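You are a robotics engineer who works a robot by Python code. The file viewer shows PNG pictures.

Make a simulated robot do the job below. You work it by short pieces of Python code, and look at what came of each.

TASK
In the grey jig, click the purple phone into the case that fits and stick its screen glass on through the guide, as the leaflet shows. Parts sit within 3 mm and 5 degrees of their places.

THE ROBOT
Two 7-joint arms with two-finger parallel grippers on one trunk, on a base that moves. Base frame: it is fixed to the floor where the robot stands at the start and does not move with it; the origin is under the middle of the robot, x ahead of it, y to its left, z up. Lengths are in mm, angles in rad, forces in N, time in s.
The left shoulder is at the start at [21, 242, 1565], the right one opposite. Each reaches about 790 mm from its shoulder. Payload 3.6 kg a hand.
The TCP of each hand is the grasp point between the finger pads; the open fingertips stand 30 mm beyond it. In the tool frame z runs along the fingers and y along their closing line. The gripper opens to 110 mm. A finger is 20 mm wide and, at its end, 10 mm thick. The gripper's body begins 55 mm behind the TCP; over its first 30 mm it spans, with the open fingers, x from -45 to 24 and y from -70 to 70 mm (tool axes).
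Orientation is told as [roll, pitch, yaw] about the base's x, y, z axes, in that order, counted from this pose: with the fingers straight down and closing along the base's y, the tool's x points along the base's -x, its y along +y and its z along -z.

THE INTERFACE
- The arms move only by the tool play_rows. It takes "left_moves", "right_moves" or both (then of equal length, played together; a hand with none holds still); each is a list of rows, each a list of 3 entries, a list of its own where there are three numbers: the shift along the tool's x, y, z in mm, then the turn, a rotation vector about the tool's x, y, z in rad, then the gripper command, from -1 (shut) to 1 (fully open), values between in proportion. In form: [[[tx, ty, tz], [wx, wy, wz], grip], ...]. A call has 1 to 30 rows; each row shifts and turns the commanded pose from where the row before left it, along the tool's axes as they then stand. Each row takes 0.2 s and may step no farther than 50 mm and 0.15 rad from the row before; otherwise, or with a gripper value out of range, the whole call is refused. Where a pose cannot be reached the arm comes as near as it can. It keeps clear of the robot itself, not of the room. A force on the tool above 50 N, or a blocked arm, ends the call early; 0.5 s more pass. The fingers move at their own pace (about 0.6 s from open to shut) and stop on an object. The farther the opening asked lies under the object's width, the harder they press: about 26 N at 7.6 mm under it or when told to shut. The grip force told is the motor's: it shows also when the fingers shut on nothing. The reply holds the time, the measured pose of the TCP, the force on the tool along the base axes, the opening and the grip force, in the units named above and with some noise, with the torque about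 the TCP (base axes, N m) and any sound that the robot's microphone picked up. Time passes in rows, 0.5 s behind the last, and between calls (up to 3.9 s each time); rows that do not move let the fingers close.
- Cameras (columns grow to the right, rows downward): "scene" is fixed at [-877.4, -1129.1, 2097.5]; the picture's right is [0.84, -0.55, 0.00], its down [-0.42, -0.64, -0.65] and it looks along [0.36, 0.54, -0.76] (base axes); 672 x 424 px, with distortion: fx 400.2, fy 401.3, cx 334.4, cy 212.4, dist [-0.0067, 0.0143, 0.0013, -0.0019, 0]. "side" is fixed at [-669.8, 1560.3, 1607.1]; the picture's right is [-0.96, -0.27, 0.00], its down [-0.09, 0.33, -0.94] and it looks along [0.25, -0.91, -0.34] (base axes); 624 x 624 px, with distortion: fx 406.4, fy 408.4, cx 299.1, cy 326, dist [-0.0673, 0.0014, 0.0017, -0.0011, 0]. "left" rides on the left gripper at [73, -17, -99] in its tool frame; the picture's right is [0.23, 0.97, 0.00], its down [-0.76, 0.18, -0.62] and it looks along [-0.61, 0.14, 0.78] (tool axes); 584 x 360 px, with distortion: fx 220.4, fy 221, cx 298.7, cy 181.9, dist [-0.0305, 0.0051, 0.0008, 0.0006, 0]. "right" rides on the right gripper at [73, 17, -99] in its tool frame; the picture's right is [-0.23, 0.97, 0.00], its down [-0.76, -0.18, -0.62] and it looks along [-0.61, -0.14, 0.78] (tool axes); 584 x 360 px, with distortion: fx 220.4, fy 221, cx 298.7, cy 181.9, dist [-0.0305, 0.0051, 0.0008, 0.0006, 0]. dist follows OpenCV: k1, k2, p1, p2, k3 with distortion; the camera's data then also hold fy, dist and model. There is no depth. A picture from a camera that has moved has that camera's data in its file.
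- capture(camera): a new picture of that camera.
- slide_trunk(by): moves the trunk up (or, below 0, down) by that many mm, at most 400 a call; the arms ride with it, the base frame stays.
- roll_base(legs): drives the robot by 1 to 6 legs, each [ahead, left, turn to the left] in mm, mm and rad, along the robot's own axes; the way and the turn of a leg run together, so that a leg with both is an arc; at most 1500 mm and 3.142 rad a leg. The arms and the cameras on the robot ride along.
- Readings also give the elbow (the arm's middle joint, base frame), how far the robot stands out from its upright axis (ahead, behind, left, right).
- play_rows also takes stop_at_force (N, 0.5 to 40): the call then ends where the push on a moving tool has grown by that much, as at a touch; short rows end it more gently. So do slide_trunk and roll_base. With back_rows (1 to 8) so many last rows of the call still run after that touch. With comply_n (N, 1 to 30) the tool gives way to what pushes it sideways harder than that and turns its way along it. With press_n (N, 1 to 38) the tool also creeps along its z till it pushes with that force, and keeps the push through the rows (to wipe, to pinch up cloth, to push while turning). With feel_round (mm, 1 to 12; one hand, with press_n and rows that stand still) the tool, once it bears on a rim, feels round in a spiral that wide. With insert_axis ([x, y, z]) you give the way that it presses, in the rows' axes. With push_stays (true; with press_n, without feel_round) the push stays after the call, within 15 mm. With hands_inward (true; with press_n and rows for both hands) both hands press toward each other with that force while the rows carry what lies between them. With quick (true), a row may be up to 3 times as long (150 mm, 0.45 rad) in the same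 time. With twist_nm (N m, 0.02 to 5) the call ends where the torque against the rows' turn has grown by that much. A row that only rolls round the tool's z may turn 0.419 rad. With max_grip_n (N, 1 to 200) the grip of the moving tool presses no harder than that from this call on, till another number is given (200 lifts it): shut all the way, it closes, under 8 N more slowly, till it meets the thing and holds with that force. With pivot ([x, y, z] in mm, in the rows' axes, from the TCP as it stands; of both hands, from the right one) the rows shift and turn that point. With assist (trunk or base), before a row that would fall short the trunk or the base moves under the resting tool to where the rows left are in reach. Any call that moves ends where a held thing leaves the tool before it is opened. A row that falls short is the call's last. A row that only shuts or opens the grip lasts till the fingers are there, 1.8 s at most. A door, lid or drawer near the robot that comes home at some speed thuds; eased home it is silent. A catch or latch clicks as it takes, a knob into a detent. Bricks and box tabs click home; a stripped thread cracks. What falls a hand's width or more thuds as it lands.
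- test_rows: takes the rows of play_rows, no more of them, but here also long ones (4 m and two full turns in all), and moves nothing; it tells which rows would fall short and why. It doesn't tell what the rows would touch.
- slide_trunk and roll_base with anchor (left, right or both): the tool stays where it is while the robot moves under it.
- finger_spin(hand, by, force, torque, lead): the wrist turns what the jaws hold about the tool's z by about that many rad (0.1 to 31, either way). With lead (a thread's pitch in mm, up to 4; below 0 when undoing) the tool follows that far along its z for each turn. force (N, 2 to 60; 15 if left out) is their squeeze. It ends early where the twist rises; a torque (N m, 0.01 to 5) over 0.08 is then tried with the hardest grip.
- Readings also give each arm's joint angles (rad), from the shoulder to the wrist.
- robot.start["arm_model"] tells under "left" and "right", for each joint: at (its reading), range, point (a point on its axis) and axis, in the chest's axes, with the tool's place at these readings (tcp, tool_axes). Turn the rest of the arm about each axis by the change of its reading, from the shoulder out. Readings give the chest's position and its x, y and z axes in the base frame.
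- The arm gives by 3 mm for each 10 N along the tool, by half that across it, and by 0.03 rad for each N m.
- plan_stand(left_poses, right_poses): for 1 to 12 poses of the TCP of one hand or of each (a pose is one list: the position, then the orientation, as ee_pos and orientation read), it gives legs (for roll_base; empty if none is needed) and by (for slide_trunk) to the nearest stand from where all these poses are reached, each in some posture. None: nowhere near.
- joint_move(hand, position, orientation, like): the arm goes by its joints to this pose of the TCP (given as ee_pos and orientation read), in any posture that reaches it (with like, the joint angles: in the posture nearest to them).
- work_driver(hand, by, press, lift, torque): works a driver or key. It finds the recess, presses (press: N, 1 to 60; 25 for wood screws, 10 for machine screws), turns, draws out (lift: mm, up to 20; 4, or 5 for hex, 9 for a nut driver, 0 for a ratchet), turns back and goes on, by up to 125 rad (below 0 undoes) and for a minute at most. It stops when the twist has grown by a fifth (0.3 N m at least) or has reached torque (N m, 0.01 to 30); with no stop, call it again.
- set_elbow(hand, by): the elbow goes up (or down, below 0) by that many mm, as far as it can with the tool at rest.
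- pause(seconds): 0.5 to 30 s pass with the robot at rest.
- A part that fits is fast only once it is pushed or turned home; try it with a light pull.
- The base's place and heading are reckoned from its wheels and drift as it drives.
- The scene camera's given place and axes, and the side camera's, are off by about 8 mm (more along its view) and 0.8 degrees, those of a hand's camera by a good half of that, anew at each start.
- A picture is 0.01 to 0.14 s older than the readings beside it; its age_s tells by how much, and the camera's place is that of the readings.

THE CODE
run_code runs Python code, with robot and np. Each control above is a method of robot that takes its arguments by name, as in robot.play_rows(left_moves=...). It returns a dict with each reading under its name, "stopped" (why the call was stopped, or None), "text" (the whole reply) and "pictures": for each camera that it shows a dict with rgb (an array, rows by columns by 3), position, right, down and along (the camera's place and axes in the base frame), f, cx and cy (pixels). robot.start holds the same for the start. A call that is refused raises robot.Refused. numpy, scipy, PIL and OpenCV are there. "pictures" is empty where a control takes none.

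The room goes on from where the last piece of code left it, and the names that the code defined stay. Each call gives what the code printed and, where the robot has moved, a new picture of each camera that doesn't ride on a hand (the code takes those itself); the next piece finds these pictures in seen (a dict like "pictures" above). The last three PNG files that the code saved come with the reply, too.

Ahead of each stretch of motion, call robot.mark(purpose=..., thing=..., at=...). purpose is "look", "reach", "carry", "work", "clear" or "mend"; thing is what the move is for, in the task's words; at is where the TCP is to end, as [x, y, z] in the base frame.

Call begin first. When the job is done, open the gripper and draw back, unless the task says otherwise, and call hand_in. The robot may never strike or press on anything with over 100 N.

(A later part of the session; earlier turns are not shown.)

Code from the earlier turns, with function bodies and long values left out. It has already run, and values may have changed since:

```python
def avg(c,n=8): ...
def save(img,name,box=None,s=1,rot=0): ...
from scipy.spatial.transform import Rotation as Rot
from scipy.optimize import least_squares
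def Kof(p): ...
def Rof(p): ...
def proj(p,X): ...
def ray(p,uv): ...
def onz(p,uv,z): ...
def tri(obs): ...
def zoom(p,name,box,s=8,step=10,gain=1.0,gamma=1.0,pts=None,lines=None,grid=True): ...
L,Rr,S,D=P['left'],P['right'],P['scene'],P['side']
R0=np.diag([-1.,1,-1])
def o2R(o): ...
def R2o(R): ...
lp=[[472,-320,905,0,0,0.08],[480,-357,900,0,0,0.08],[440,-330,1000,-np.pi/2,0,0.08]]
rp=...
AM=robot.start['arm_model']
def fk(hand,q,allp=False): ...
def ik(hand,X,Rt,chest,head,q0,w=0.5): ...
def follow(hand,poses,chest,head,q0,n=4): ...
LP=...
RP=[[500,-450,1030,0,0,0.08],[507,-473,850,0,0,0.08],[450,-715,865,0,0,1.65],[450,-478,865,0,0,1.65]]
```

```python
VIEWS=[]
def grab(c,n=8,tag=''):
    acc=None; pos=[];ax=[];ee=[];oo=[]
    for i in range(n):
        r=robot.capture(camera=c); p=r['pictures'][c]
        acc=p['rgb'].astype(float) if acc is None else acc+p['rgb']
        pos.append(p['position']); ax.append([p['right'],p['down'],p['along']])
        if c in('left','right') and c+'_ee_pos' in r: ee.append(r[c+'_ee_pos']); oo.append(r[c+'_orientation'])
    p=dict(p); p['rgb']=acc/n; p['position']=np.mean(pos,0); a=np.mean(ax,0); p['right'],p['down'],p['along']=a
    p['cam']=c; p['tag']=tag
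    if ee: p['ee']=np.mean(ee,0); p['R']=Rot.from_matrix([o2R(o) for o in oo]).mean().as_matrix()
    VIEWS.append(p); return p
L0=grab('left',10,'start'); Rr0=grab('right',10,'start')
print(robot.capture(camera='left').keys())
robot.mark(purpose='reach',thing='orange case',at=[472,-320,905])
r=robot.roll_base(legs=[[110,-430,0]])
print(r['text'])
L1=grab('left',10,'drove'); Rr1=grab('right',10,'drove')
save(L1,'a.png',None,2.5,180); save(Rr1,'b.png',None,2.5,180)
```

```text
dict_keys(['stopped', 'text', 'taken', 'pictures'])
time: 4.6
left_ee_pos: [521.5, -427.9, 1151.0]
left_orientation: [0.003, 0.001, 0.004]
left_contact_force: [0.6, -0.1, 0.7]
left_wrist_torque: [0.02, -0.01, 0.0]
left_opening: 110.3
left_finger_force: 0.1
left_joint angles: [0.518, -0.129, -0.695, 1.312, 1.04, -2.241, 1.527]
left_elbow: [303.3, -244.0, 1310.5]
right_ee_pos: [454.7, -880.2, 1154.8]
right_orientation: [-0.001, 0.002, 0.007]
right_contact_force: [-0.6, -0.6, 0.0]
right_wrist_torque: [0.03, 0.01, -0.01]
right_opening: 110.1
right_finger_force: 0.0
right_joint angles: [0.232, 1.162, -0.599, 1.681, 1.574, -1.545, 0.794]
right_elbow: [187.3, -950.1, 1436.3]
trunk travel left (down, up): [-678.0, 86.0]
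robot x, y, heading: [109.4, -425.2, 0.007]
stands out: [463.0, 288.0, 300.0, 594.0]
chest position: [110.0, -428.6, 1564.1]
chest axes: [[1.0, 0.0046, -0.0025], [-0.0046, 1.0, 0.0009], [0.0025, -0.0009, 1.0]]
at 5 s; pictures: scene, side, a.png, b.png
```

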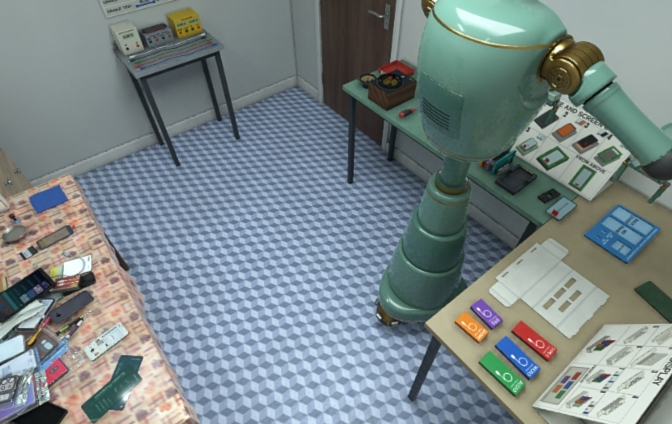

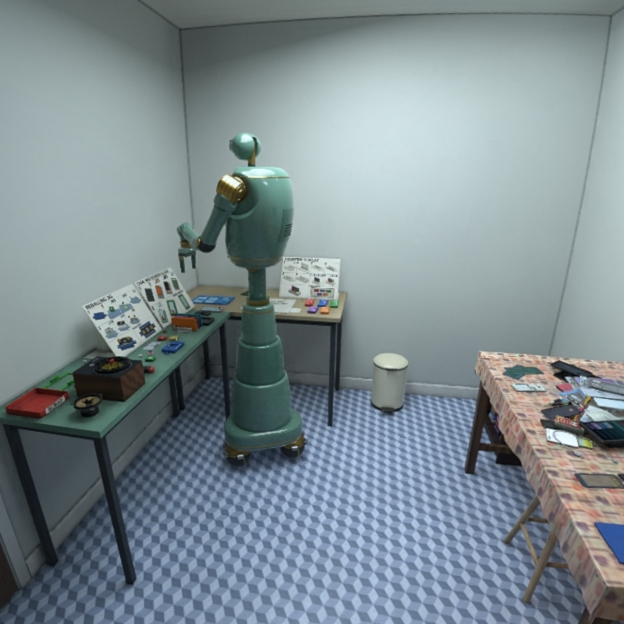

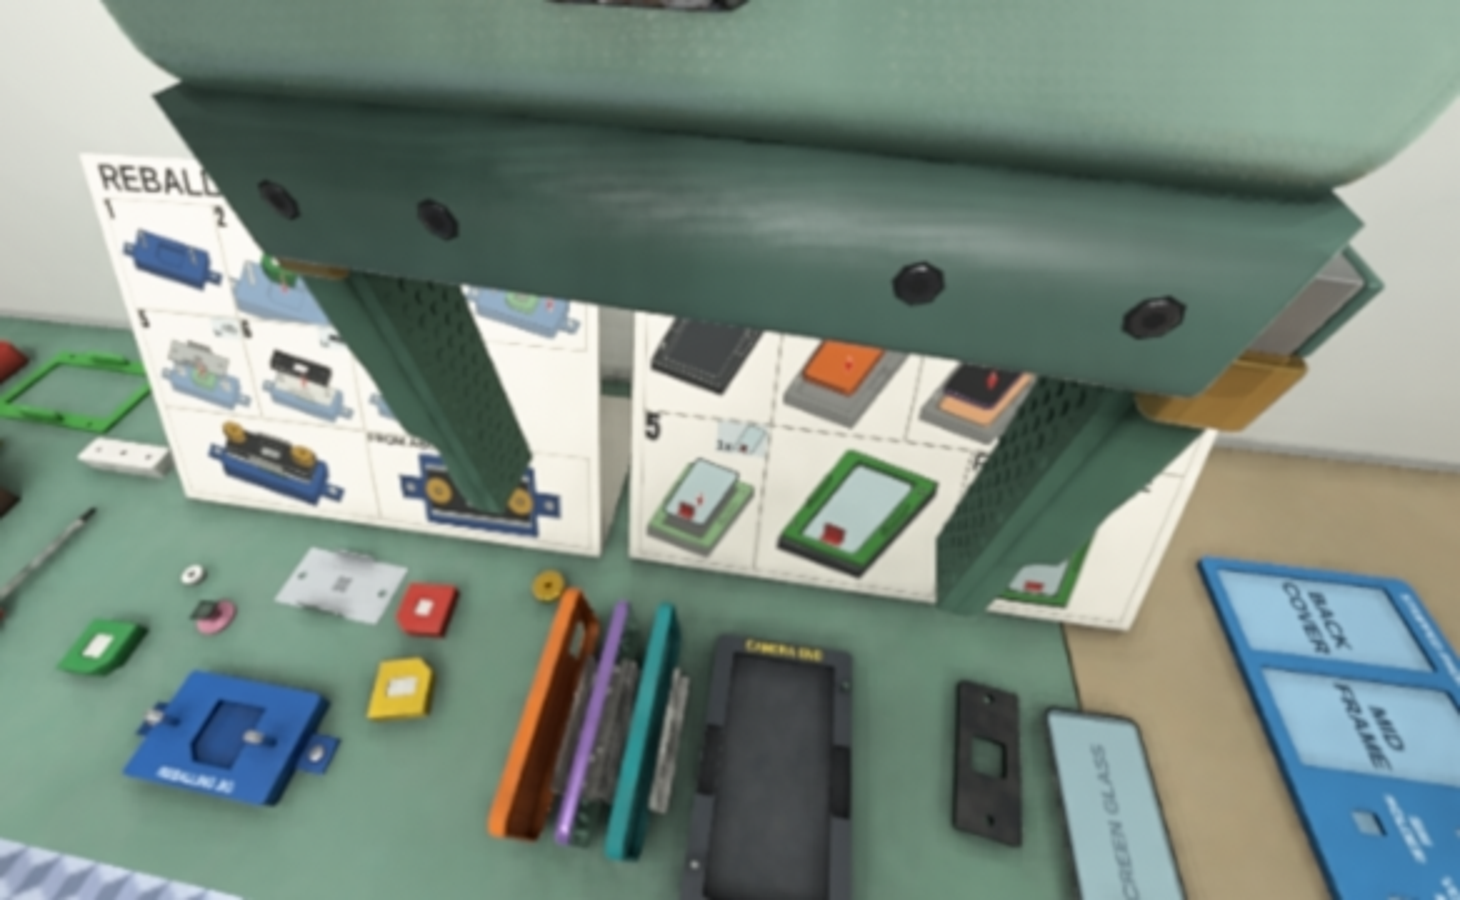

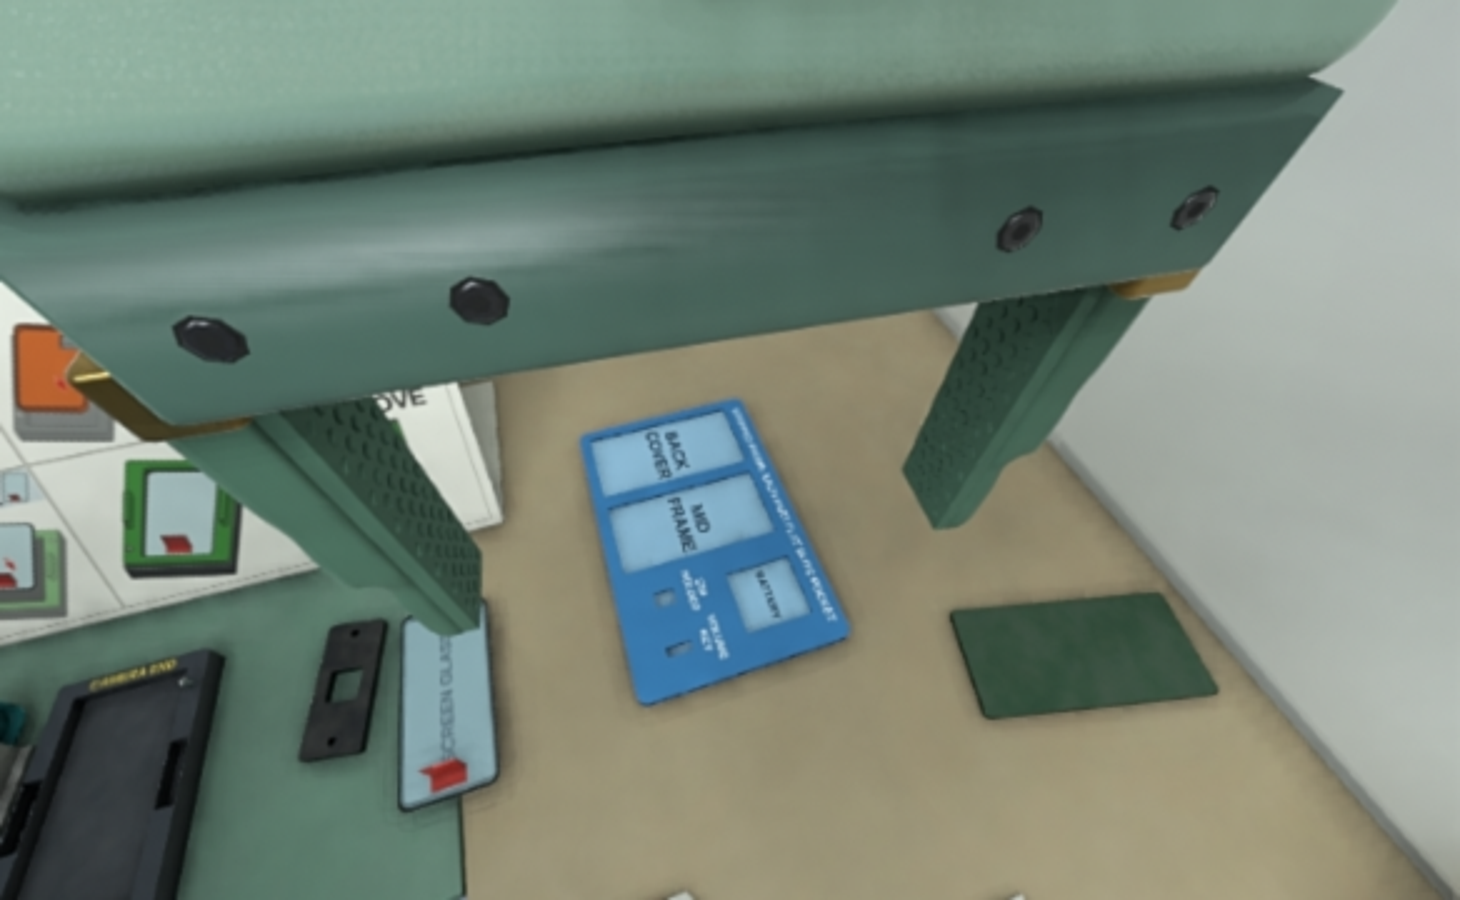

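```python
def best(hand,p,chest,head=0):
    rg=np.array(AM[hand]['range']); out=[]
    for q1,q2 in [(0.,-0.1),(0.4,-0.6),(0.8,-1.1),(0.3,-1.5),(0,0.4)]:
        q0=np.array([0.6,q1,q2,1.5,1.4,-1.9,1.2])
        q,e,m,el=ik(hand,p[:3],o2R(p[3:]),chest,head,q0,w=2)
        if e<4: out.append((round(m,2),np.round(q,2).tolist(),el))
    return max(out,key=lambda a:a[0]) if out else None
for z in (1370,1330):
    ch=np.array([110,-428.,z])
    for p in [[472,-320,905,0,0,0.08],[480,-357,980,0,0,0.08],[476,-400,990,-0.8,0,0.08],[476,-426,990,-np.pi/2,0,0.08],[507,-473,860,0,0,0.08]]:
        print(z,'L',p,best('left',p,ch))
    for p in [[507,-473,1080,0,0,0.08],[507,-473,845,0,0,0.08],[570,-468,860,0,0,0.08],[465,-700,865,0,0,1.65],[465,-476,865,0,0,1.65]]:
        print(z,'R',p,best('right',p,ch))
pp=np.array([robot.capture(camera='left')['pictures']['left']['position'] for i in range(6)]);print(pp)
zoom(L1,'a.png',(230,0,400,135),8,gamma=0.75)
zoom(Rr1,'b.png',(375,25,445,125),11,gamma=0.9)
zoom(L1,'c.png',(505,170,584,230),14,gamma=0.9)
```

```text
1370 L [472, -320, 905, 0, 0, 0.08] (np.float64(0.84), [0.67, 0.44, -1.25, 1.6, 1.32, -1.77, 1.71], array([ 318.8,  -79.3, 1144.4]))
1370 L [480, -357, 980, 0, 0, 0.08] (np.float64(0.79), [0.84, 0.39, -1.31, 1.71, 1.55, -1.96, 1.94], array([ 358.6,  -94.2, 1177.1]))
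1370 L [476, -400, 990, -0.8, 0, 0.08] (np.float64(0.74), [0.39, 0.47, -0.81, 1.78, 1.48, -1.27, 1.15], array([ 256.4,  -63.8, 1111. ]))
1370 L [476, -426, 990, -1.5707963267948966, 0, 0.08] (np.float64(0.51), [0.11, 0.1, -0.31, 1.34, 2.18, -1.44, 0.24], array([ 190.8, -162.5, 1063.8]))
1370 L [507, -473, 860, 0, 0, 0.08] (np.float64(0.27), [0.78, -0.13, -1.37, 0.84, 1.21, -1.5, 1.53], array([ 347.7, -255.8, 1156.5]))
1370 R [507, -473, 1080, 0, 0, 0.08] (np.float64(0.74), [1.17, 0.34, -1.4, 1.71, 1.88, -2.03, 1.93], array([ 411.2, -745.8, 1256.2]))
1370 R [507, -473, 845, 0, 0, 0.08] (np.float64(0.54), [0.72, 0.14, -1.33, 1.1, 1.21, -1.52, 1.34], array([ 340.3, -685.6, 1139. ]))
1370 R [570, -468, 860, 0, 0, 0.08] (np.float64(0.39), [0.85, -0.01, -1.33, 0.74, 1.31, -1.42, 1.12], array([ 369. , -637.9, 1170.5]))
1370 R [465, -700, 865, 0, 0, 1.65] (np.float64(0.92), [0.22, 0.58, -0.61, 1.59, 1.14, -1.75, -0.59], array([ 211. , -826.5, 1111.7]))
1370 R [465, -476, 865, 0, 0, 1.65] (np.float64(0.66), [0.77, 0.26, -1.49, 1.38, 1.28, -1.56, 0.0], array([ 345.2, -722. , 1149.1]))
1330 L [472, -320, 905, 0, 0, 0.08] (np.float64(0.8), [0.64, 0.44, -1.14, 1.72, 1.41, -1.98, 1.8], array([ 315.3,  -76.6, 1102.8]))
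1330 L [480, -357, 980, 0, 0, 0.08] (np.float64(0.73), [0.89, 0.4, -1.26, 1.79, 1.68, -2.1, 2.05], array([ 367. ,  -91.2, 1149. ]))
1330 L [476, -400, 990, -0.8, 0, 0.08] (np.float64(0.64), [0.27, 0.3, -0.54, 1.88, 1.5, -1.64, 1.26], array([ 234.1, -107.5, 1045.4]))
1330 L [476, -426, 990, -1.5707963267948966, 0, 0.08] (np.float64(0.54), [0.09, 0.14, -0.32, 1.51, 2.13, -1.39, 0.38], array([ 185.8, -152.7, 1023.7]))
1330 L [507, -473, 860, 0, 0, 0.08] (np.float64(0.33), [0.79, -0.07, -1.32, 1.03, 1.27, -1.68, 1.66], array([ 355.2, -236.2, 1118.7]))
1330 R [507, -473, 1080, 0, 0, 0.08] (np.float64(0.75), [1.3, 0.35, -1.43, 1.75, 2.01, -2.03, 1.97], array([ 422.4, -749.3, 1252.6]))
1330 R [507, -473, 845, 0, 0, 0.08] (np.float64(0.6), [0.74, 0.2, -1.3, 1.27, 1.28, -1.67, 1.46], array([ 345.4, -702.5, 1105.6]))
1330 R [570, -468, 860, 0, 0, 0.08] (np.float64(0.47), [0.87, 0.07, -1.28, 0.96, 1.35, -1.6, 1.26], array([ 373.9, -663.6, 1134.2]))
1330 R [465, -700, 865, 0, 0, 1.65] (np.float64(0.79), [0.2, 0.59, -0.54, 1.72, 1.24, -1.94, -0.49], array([ 208. , -831.6, 1073.9]))
1330 R [465, -476, 865, 0, 0, 1.65] (np.float64(0.7), [0.79, 0.3, -1.44, 1.52, 1.35, -1.71, 0.1], array([ 350. , -734.2, 1117.3]))
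[[ 448.6 -445.2 1250.1]
 [ 448.6 -445.2 1250.1]
 [ 448.6 -445.2 1250.1]
 [ 448.6 -445.2 1250.1]
 [ 448.6 -445.2 1250.1]
 [ 448.6 -445.2 1250.1]]
at 5 s; pictures: a.png, b.png, c.png
```

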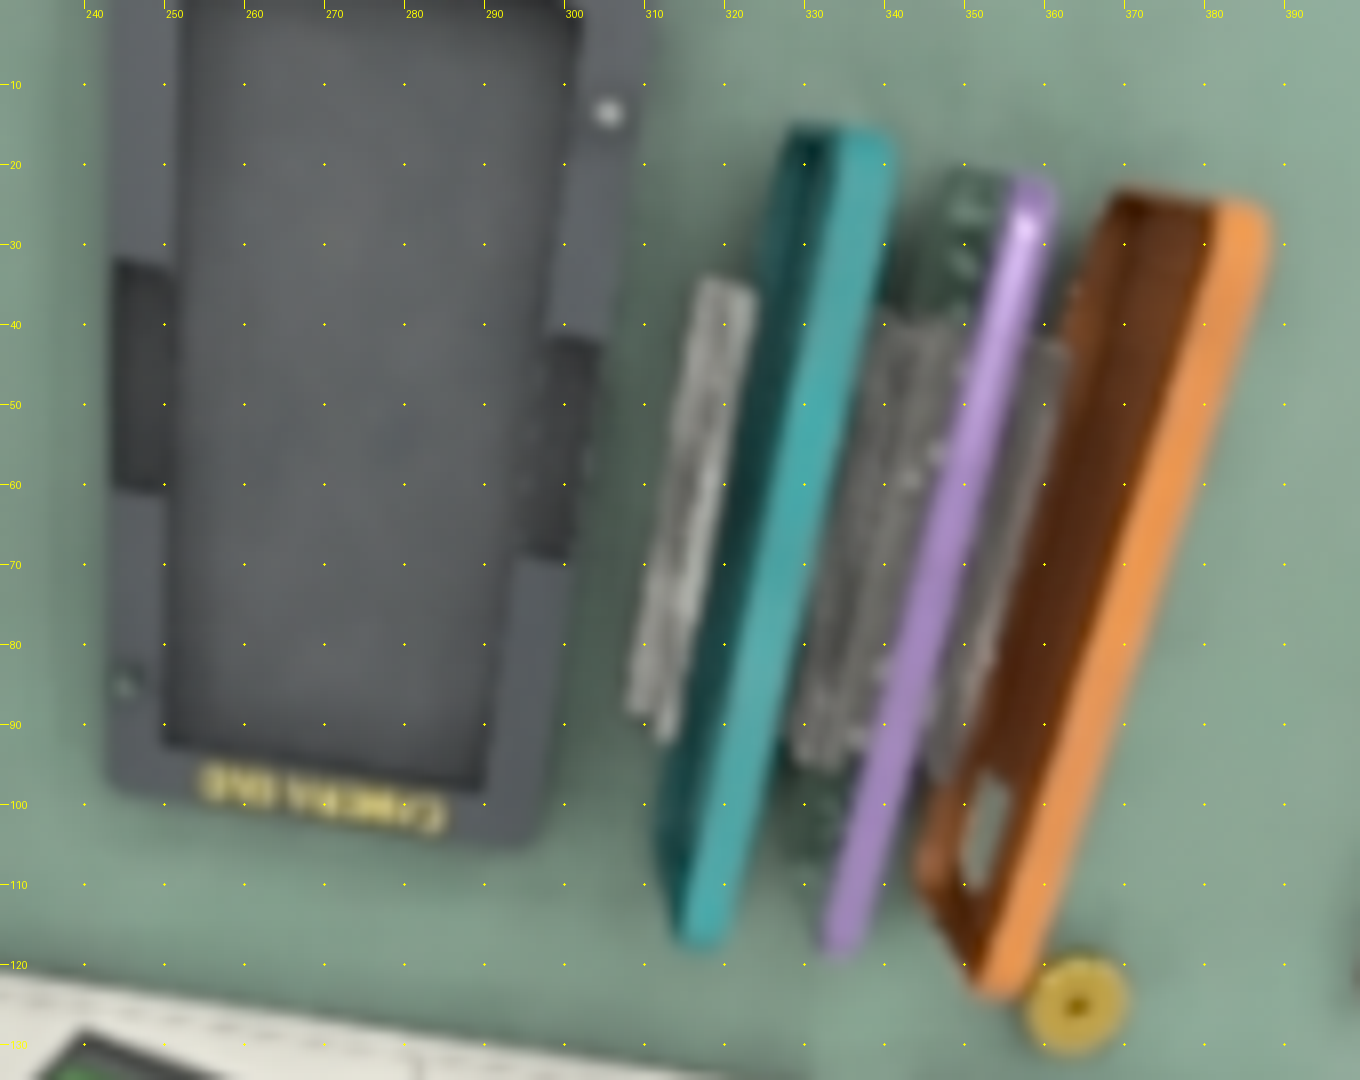

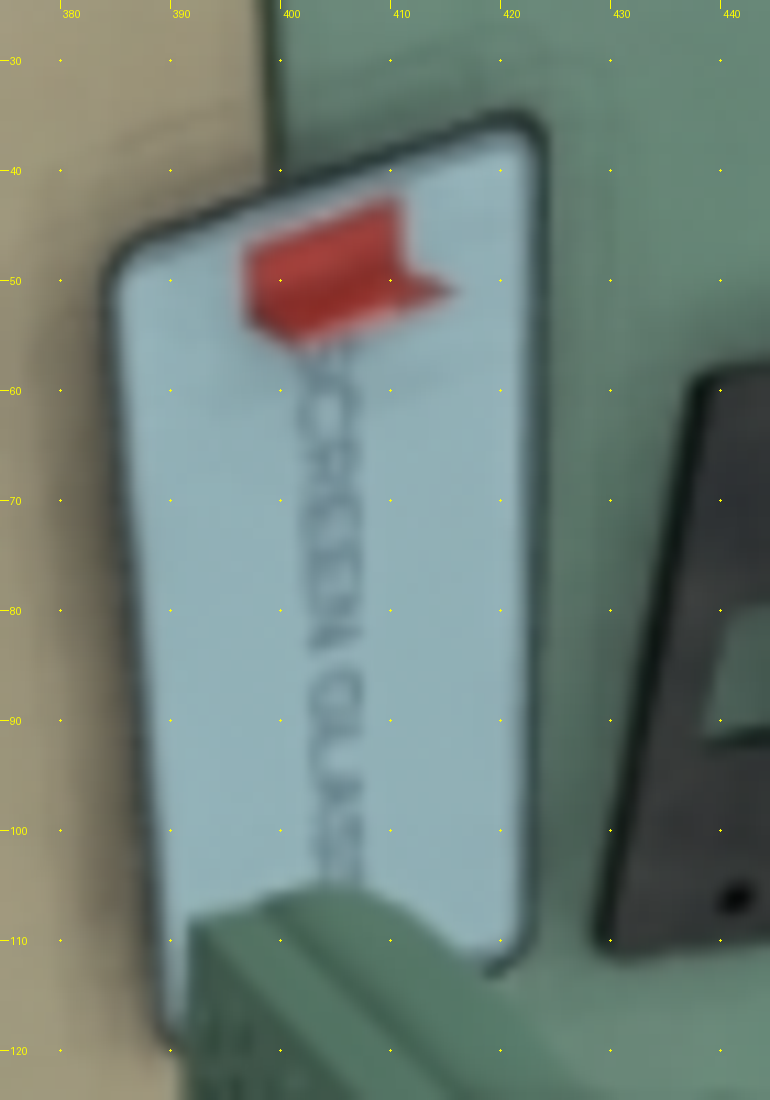

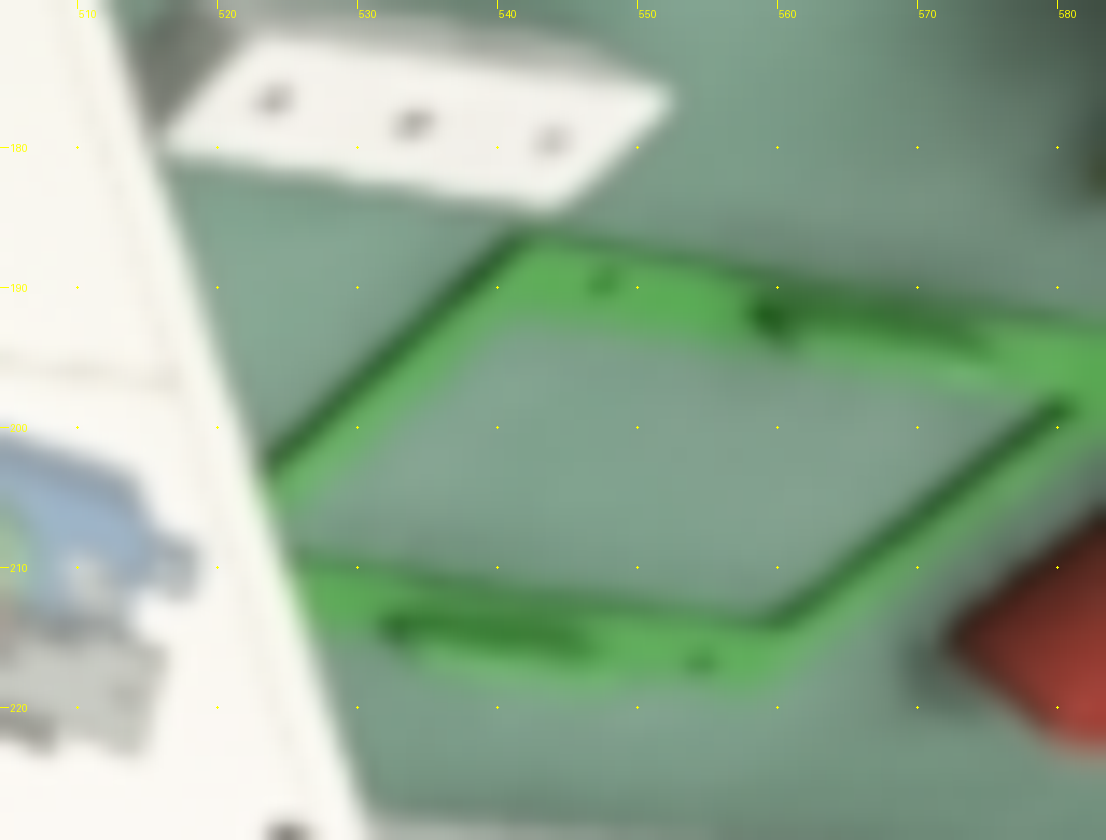

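```python
r=robot.slide_trunk(by=-200)
print(r['text']); ST=r
L2=grab('left',10,'low'); Rr2=grab('right',10,'low')
save(L2,'a.png',None,2.5,180); save(Rr2,'b.png',None,2.5,180)
```

```text
time: 7.6
left_ee_pos: [522.1, -427.2, 953.4]
left_orientation: [0.001, -0.001, 0.004]
left_contact_force: [-0.1, 0.6, 0.1]
left_wrist_torque: [0.01, -0.01, 0.01]
left_opening: 110.3
left_finger_force: 0.1
left_joint angles: [0.511, -0.129, -0.689, 1.365, 1.038, -2.281, 1.553]
left_elbow: [301.4, -245.6, 1101.9]
right_ee_pos: [455.0, -879.4, 955.0]
right_orientation: [-0.001, 0.0, 0.007]
right_contact_force: [0.3, 0.2, 0.2]
right_wrist_torque: [-0.02, -0.02, -0.01]
right_opening: 110.1
right_finger_force: 0.1
right_joint angles: [0.321, 1.246, -0.738, 1.724, 1.581, -1.435, 0.803]
right_elbow: [197.4, -957.4, 1257.8]
trunk travel left (down, up): [-478.0, 286.0]
robot x, y, heading: [109.4, -425.1, 0.007]
stands out: [463.0, 288.0, 301.0, 600.0]
chest position: [122.7, -426.8, 1366.1]
chest axes: [[0.9994, 0.0046, -0.0351], [-0.0046, 1.0, 0.0001], [0.0351, 0.0, 0.9994]]
at 8 s; pictures: scene, side, a.png, b.png
```

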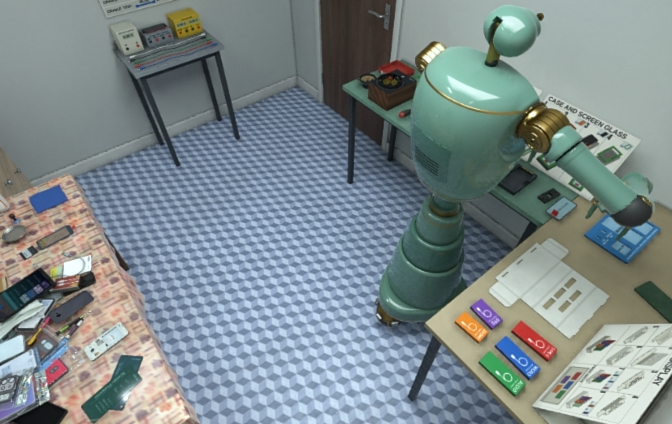

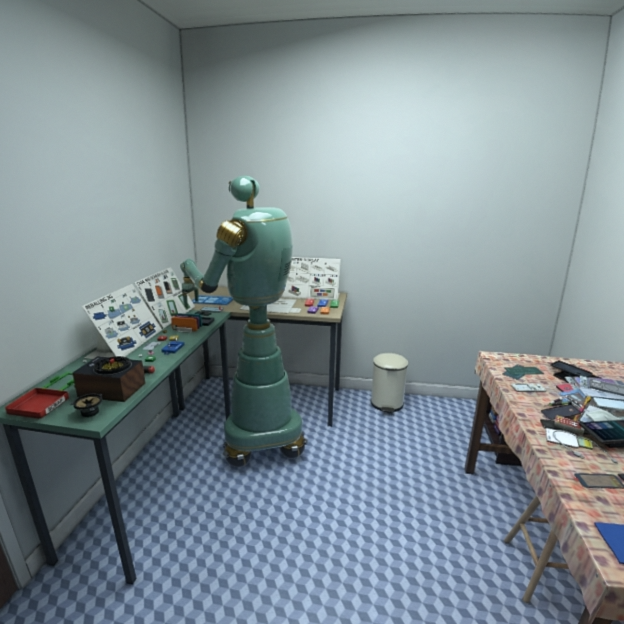

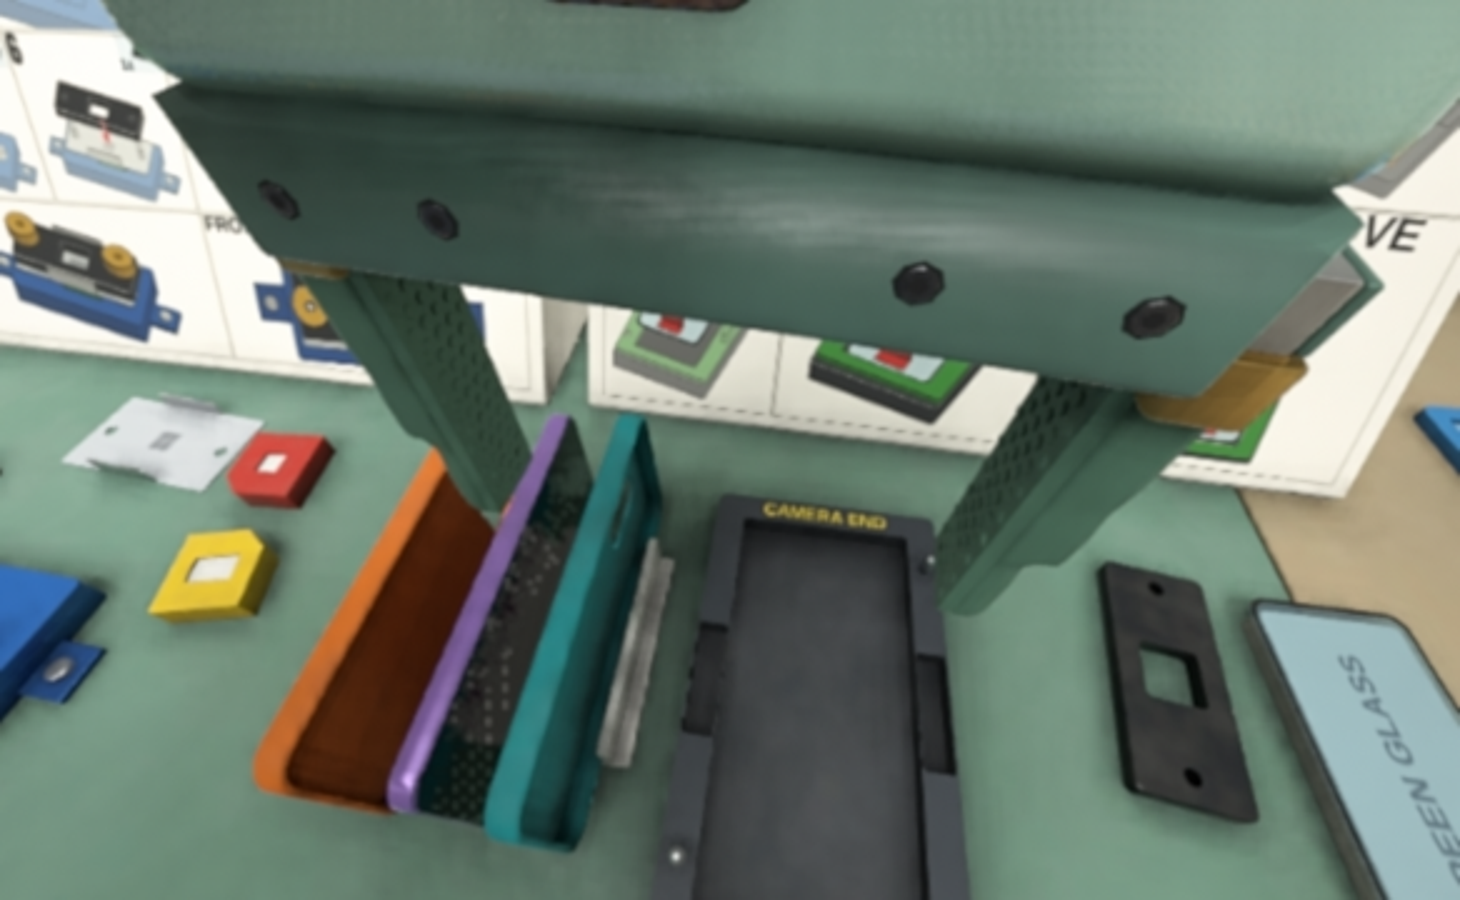

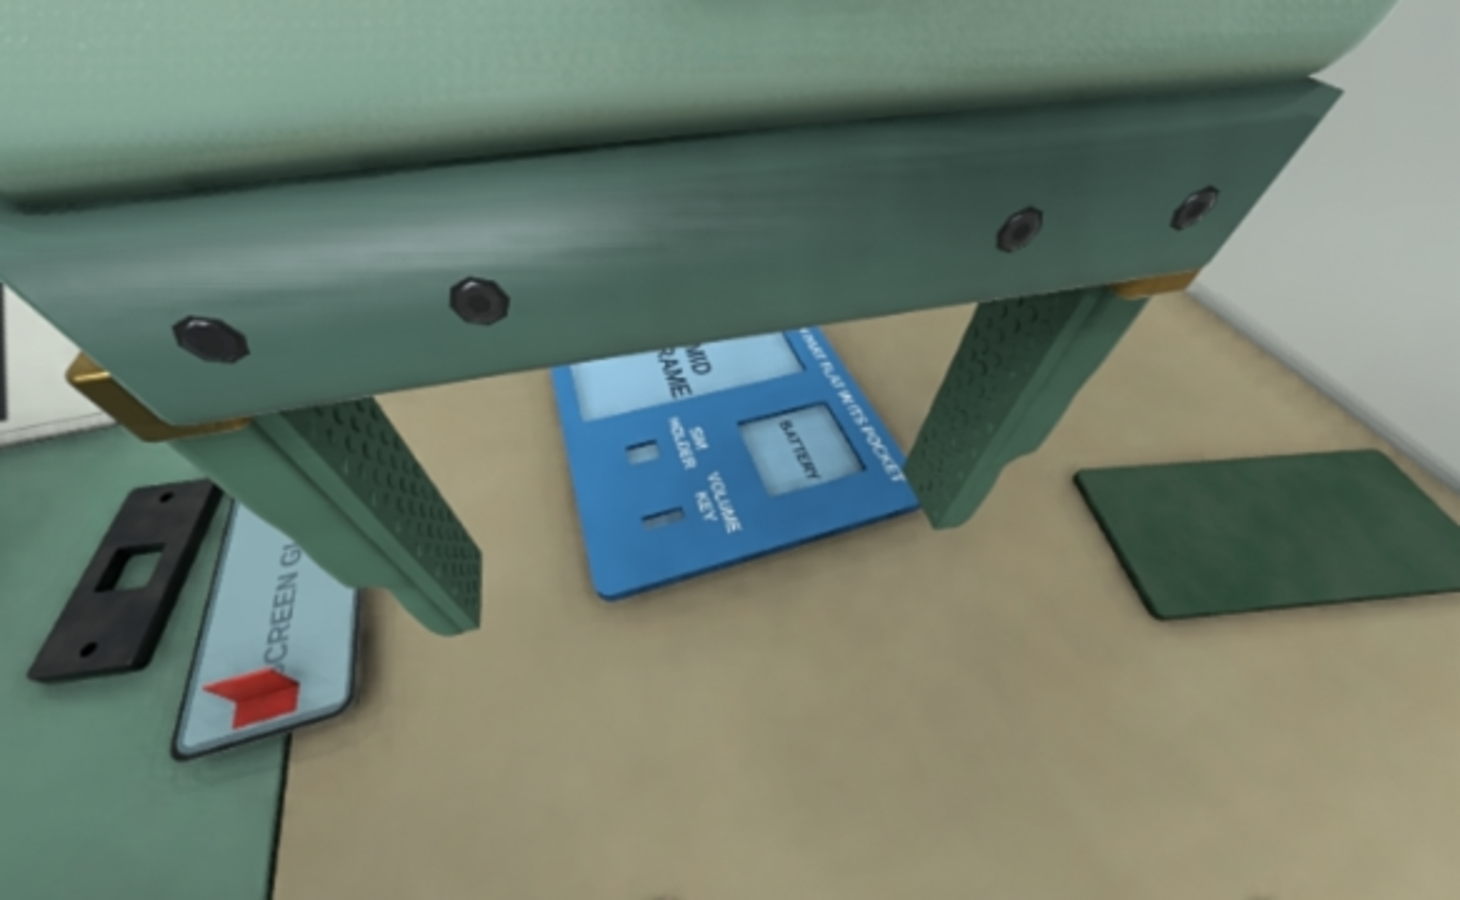

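```python
np.set_printoptions(precision=4,suppress=True,linewidth=150)
def mount(p,st,h):
    R=o2R(st[h+'_orientation']); X=np.array(st[h+'_ee_pos'])
    return R.T@(p['position']-X), Rof(p)@R
for p,st,h in [(L0,robot.start,'left'),(L2,ST,'left'),(Rr0,robot.start,'right'),(Rr2,ST,'right')]:
    print(h,*mount(p,st,h),sep='\n')
print(ST['left_ee_pos'],ST['left_orientation'])
np.set_printoptions(precision=1,suppress=True,linewidth=150)
zoom(L2,'a.png',(300,10,490,205),7,gamma=0.65)
zoom(L2,'b.png',(180,0,335,175),8,gamma=0.6)
zoom(L2,'c.png',(305,115,375,200),14,gamma=0.55,step=5)
```

```text
left
[ 71.1014 -17.3987 -98.6538]
[[ 0.2272  0.9738 -0.002 ]
 [-0.7628  0.1767 -0.622 ]
 [-0.6054  0.1429  0.783 ]]
left
[ 75.0664 -16.0008 -98.6912]
[[ 0.2274  0.9738 -0.0022]
 [-0.7618  0.1765 -0.6232]
 [-0.6065  0.1434  0.782 ]]
right
[ 73.152   15.9199 -99.832 ]
[[-0.2292  0.9734 -0.0011]
 [-0.7619 -0.1801 -0.6222]
 [-0.6058 -0.1418  0.7829]]
right
[ 74.0848  16.6206 -98.4167]
[[-0.2275  0.9738 -0.0006]
 [-0.7615 -0.1783 -0.6231]
 [-0.6069 -0.1413  0.7821]]
[522.1, -427.2, 953.4] [0.001, -0.001, 0.004]
at 8 s; pictures: a.png, b.png, c.png
```

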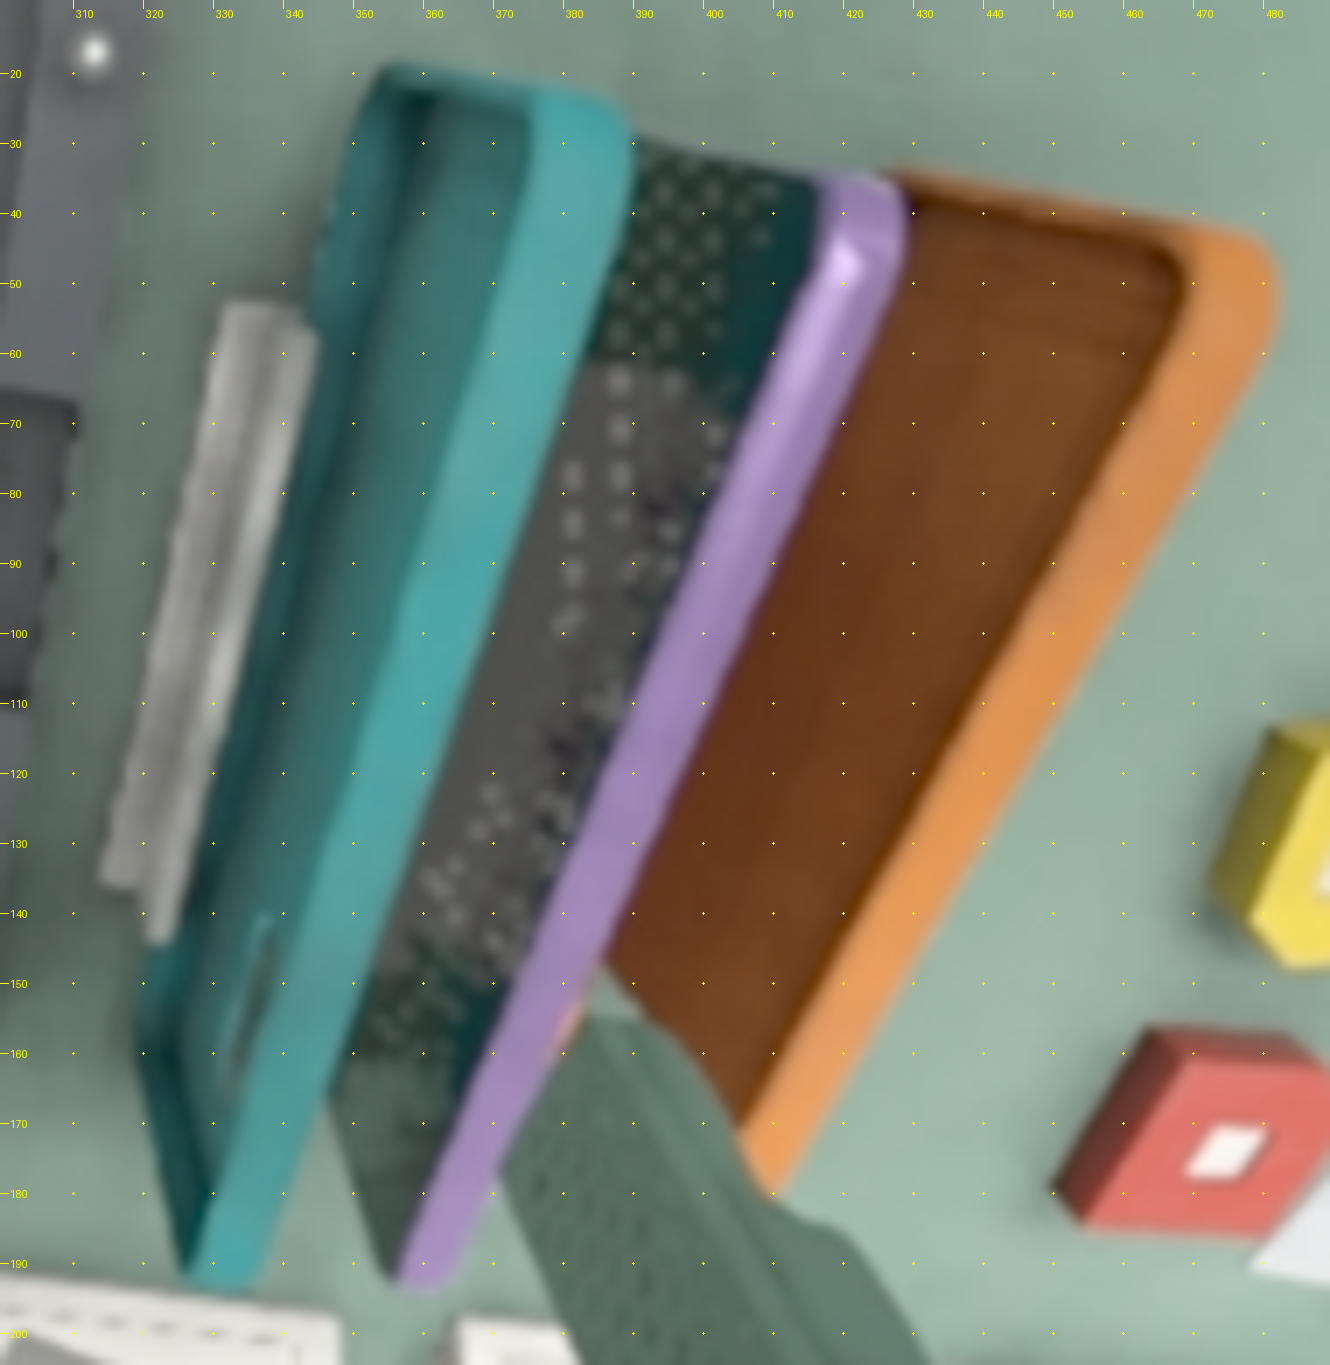

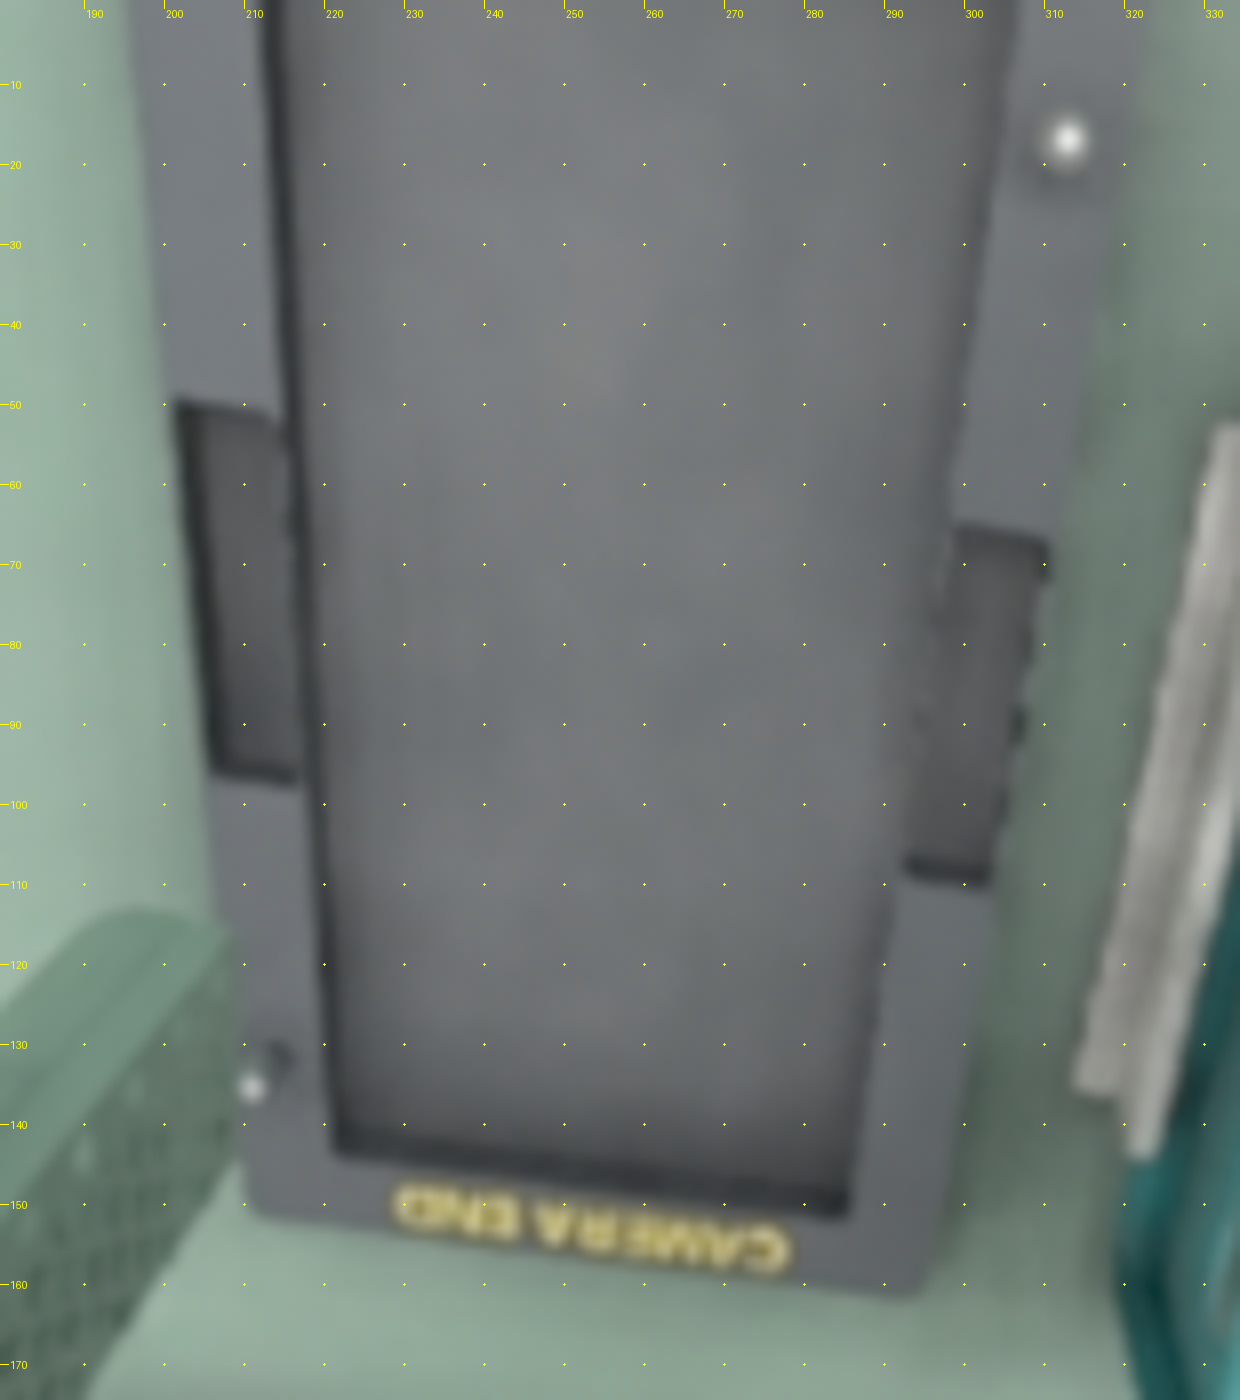

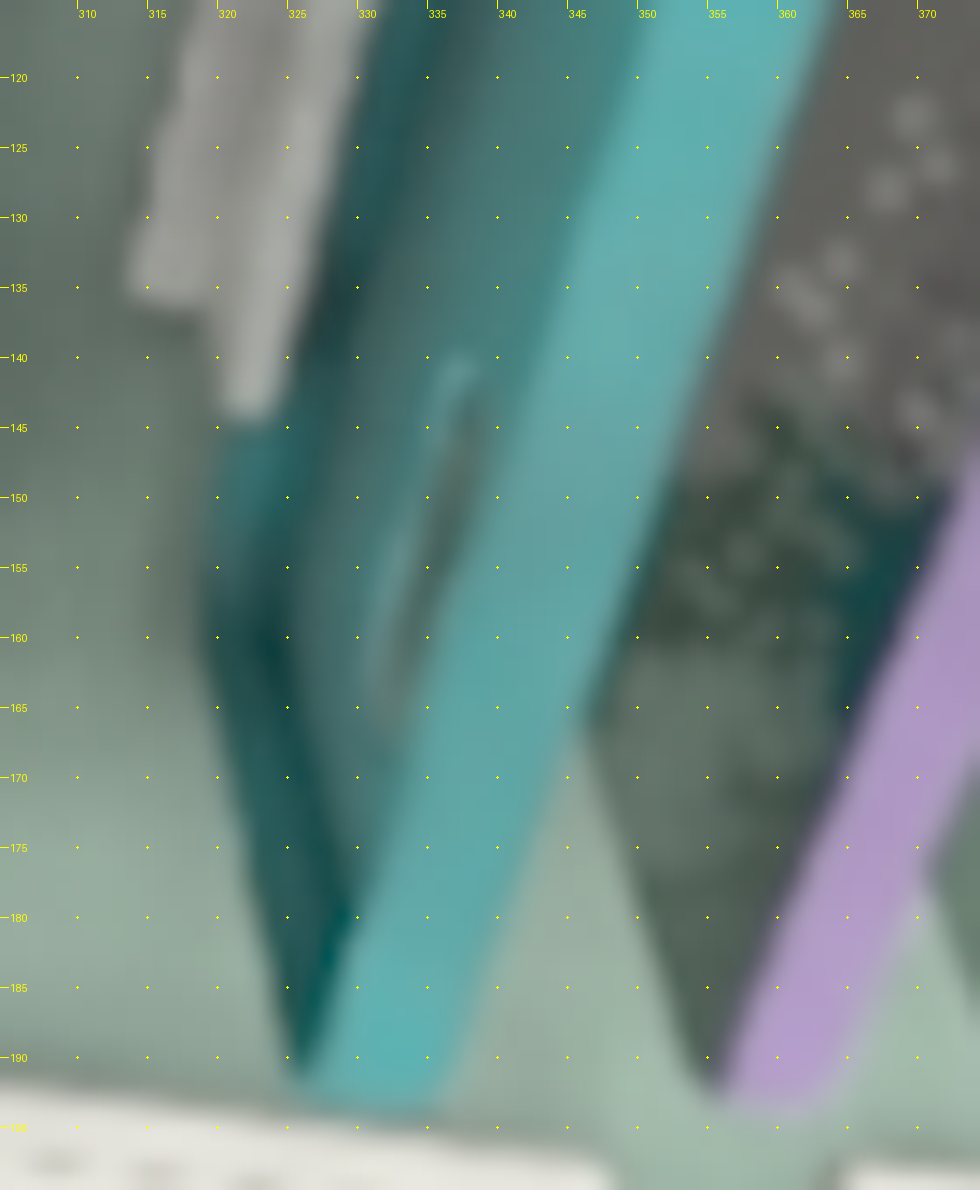

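```python
def nominal(h):
    s=-1 if h=='left' else 1
    a=0.2285*s; t=np.arcsin(0.6225)
    right=np.array([-np.sin(a),np.cos(a),0]); u=np.array([np.cos(a),np.sin(a),0]); z=np.array([0,0,1.])
    along=-u*np.sin(t)+z*np.cos(t); down=-u*np.cos(t)-z*np.sin(t)
    return np.array([73.,17*s,-99.]),np.array([right,down,along])
def toolcam(p,h,t=None,Rm=None):
    t0,R0_=nominal(h); q=dict(p); q['position']=t0 if t is None else t; Rm=R0_ if Rm is None else Rm
    q['right'],q['down'],q['along']=Rm; return q
tips=np.array([[10,55,30],[-10,55,30],[10,-55,30],[-10,-55,30],[10,65,30],[10,-65,30.]])
for h,p,n in [('left',L1,'a.png'),('right',Rr2,'b.png')]:
    tc=toolcam(p,h); uv=proj(tc,tips); print(h,uv)
    lines=[proj(tc,[[x,y,z] for z in np.linspace(-50,30,9)]) for x in(10,-10) for y in (55,-55)]
    zoom(p,n,(150,95,490,270),4,gamma=0.7,pts=uv,lines=lines,step=20)
```

```text
left [[380.8 153.2]
 [368.6 176.1]
 [214.9 118. ]
 [214.9 146.1]
 [394.1 156.1]
 [198.2 114.5]]
right [[382.6 117.9]
 [382.6 146.1]
 [216.7 153.2]
 [228.9 176.1]
 [399.4 114.5]
 [203.4 156.1]]
at 8 s; pictures: a.png, b.png
```

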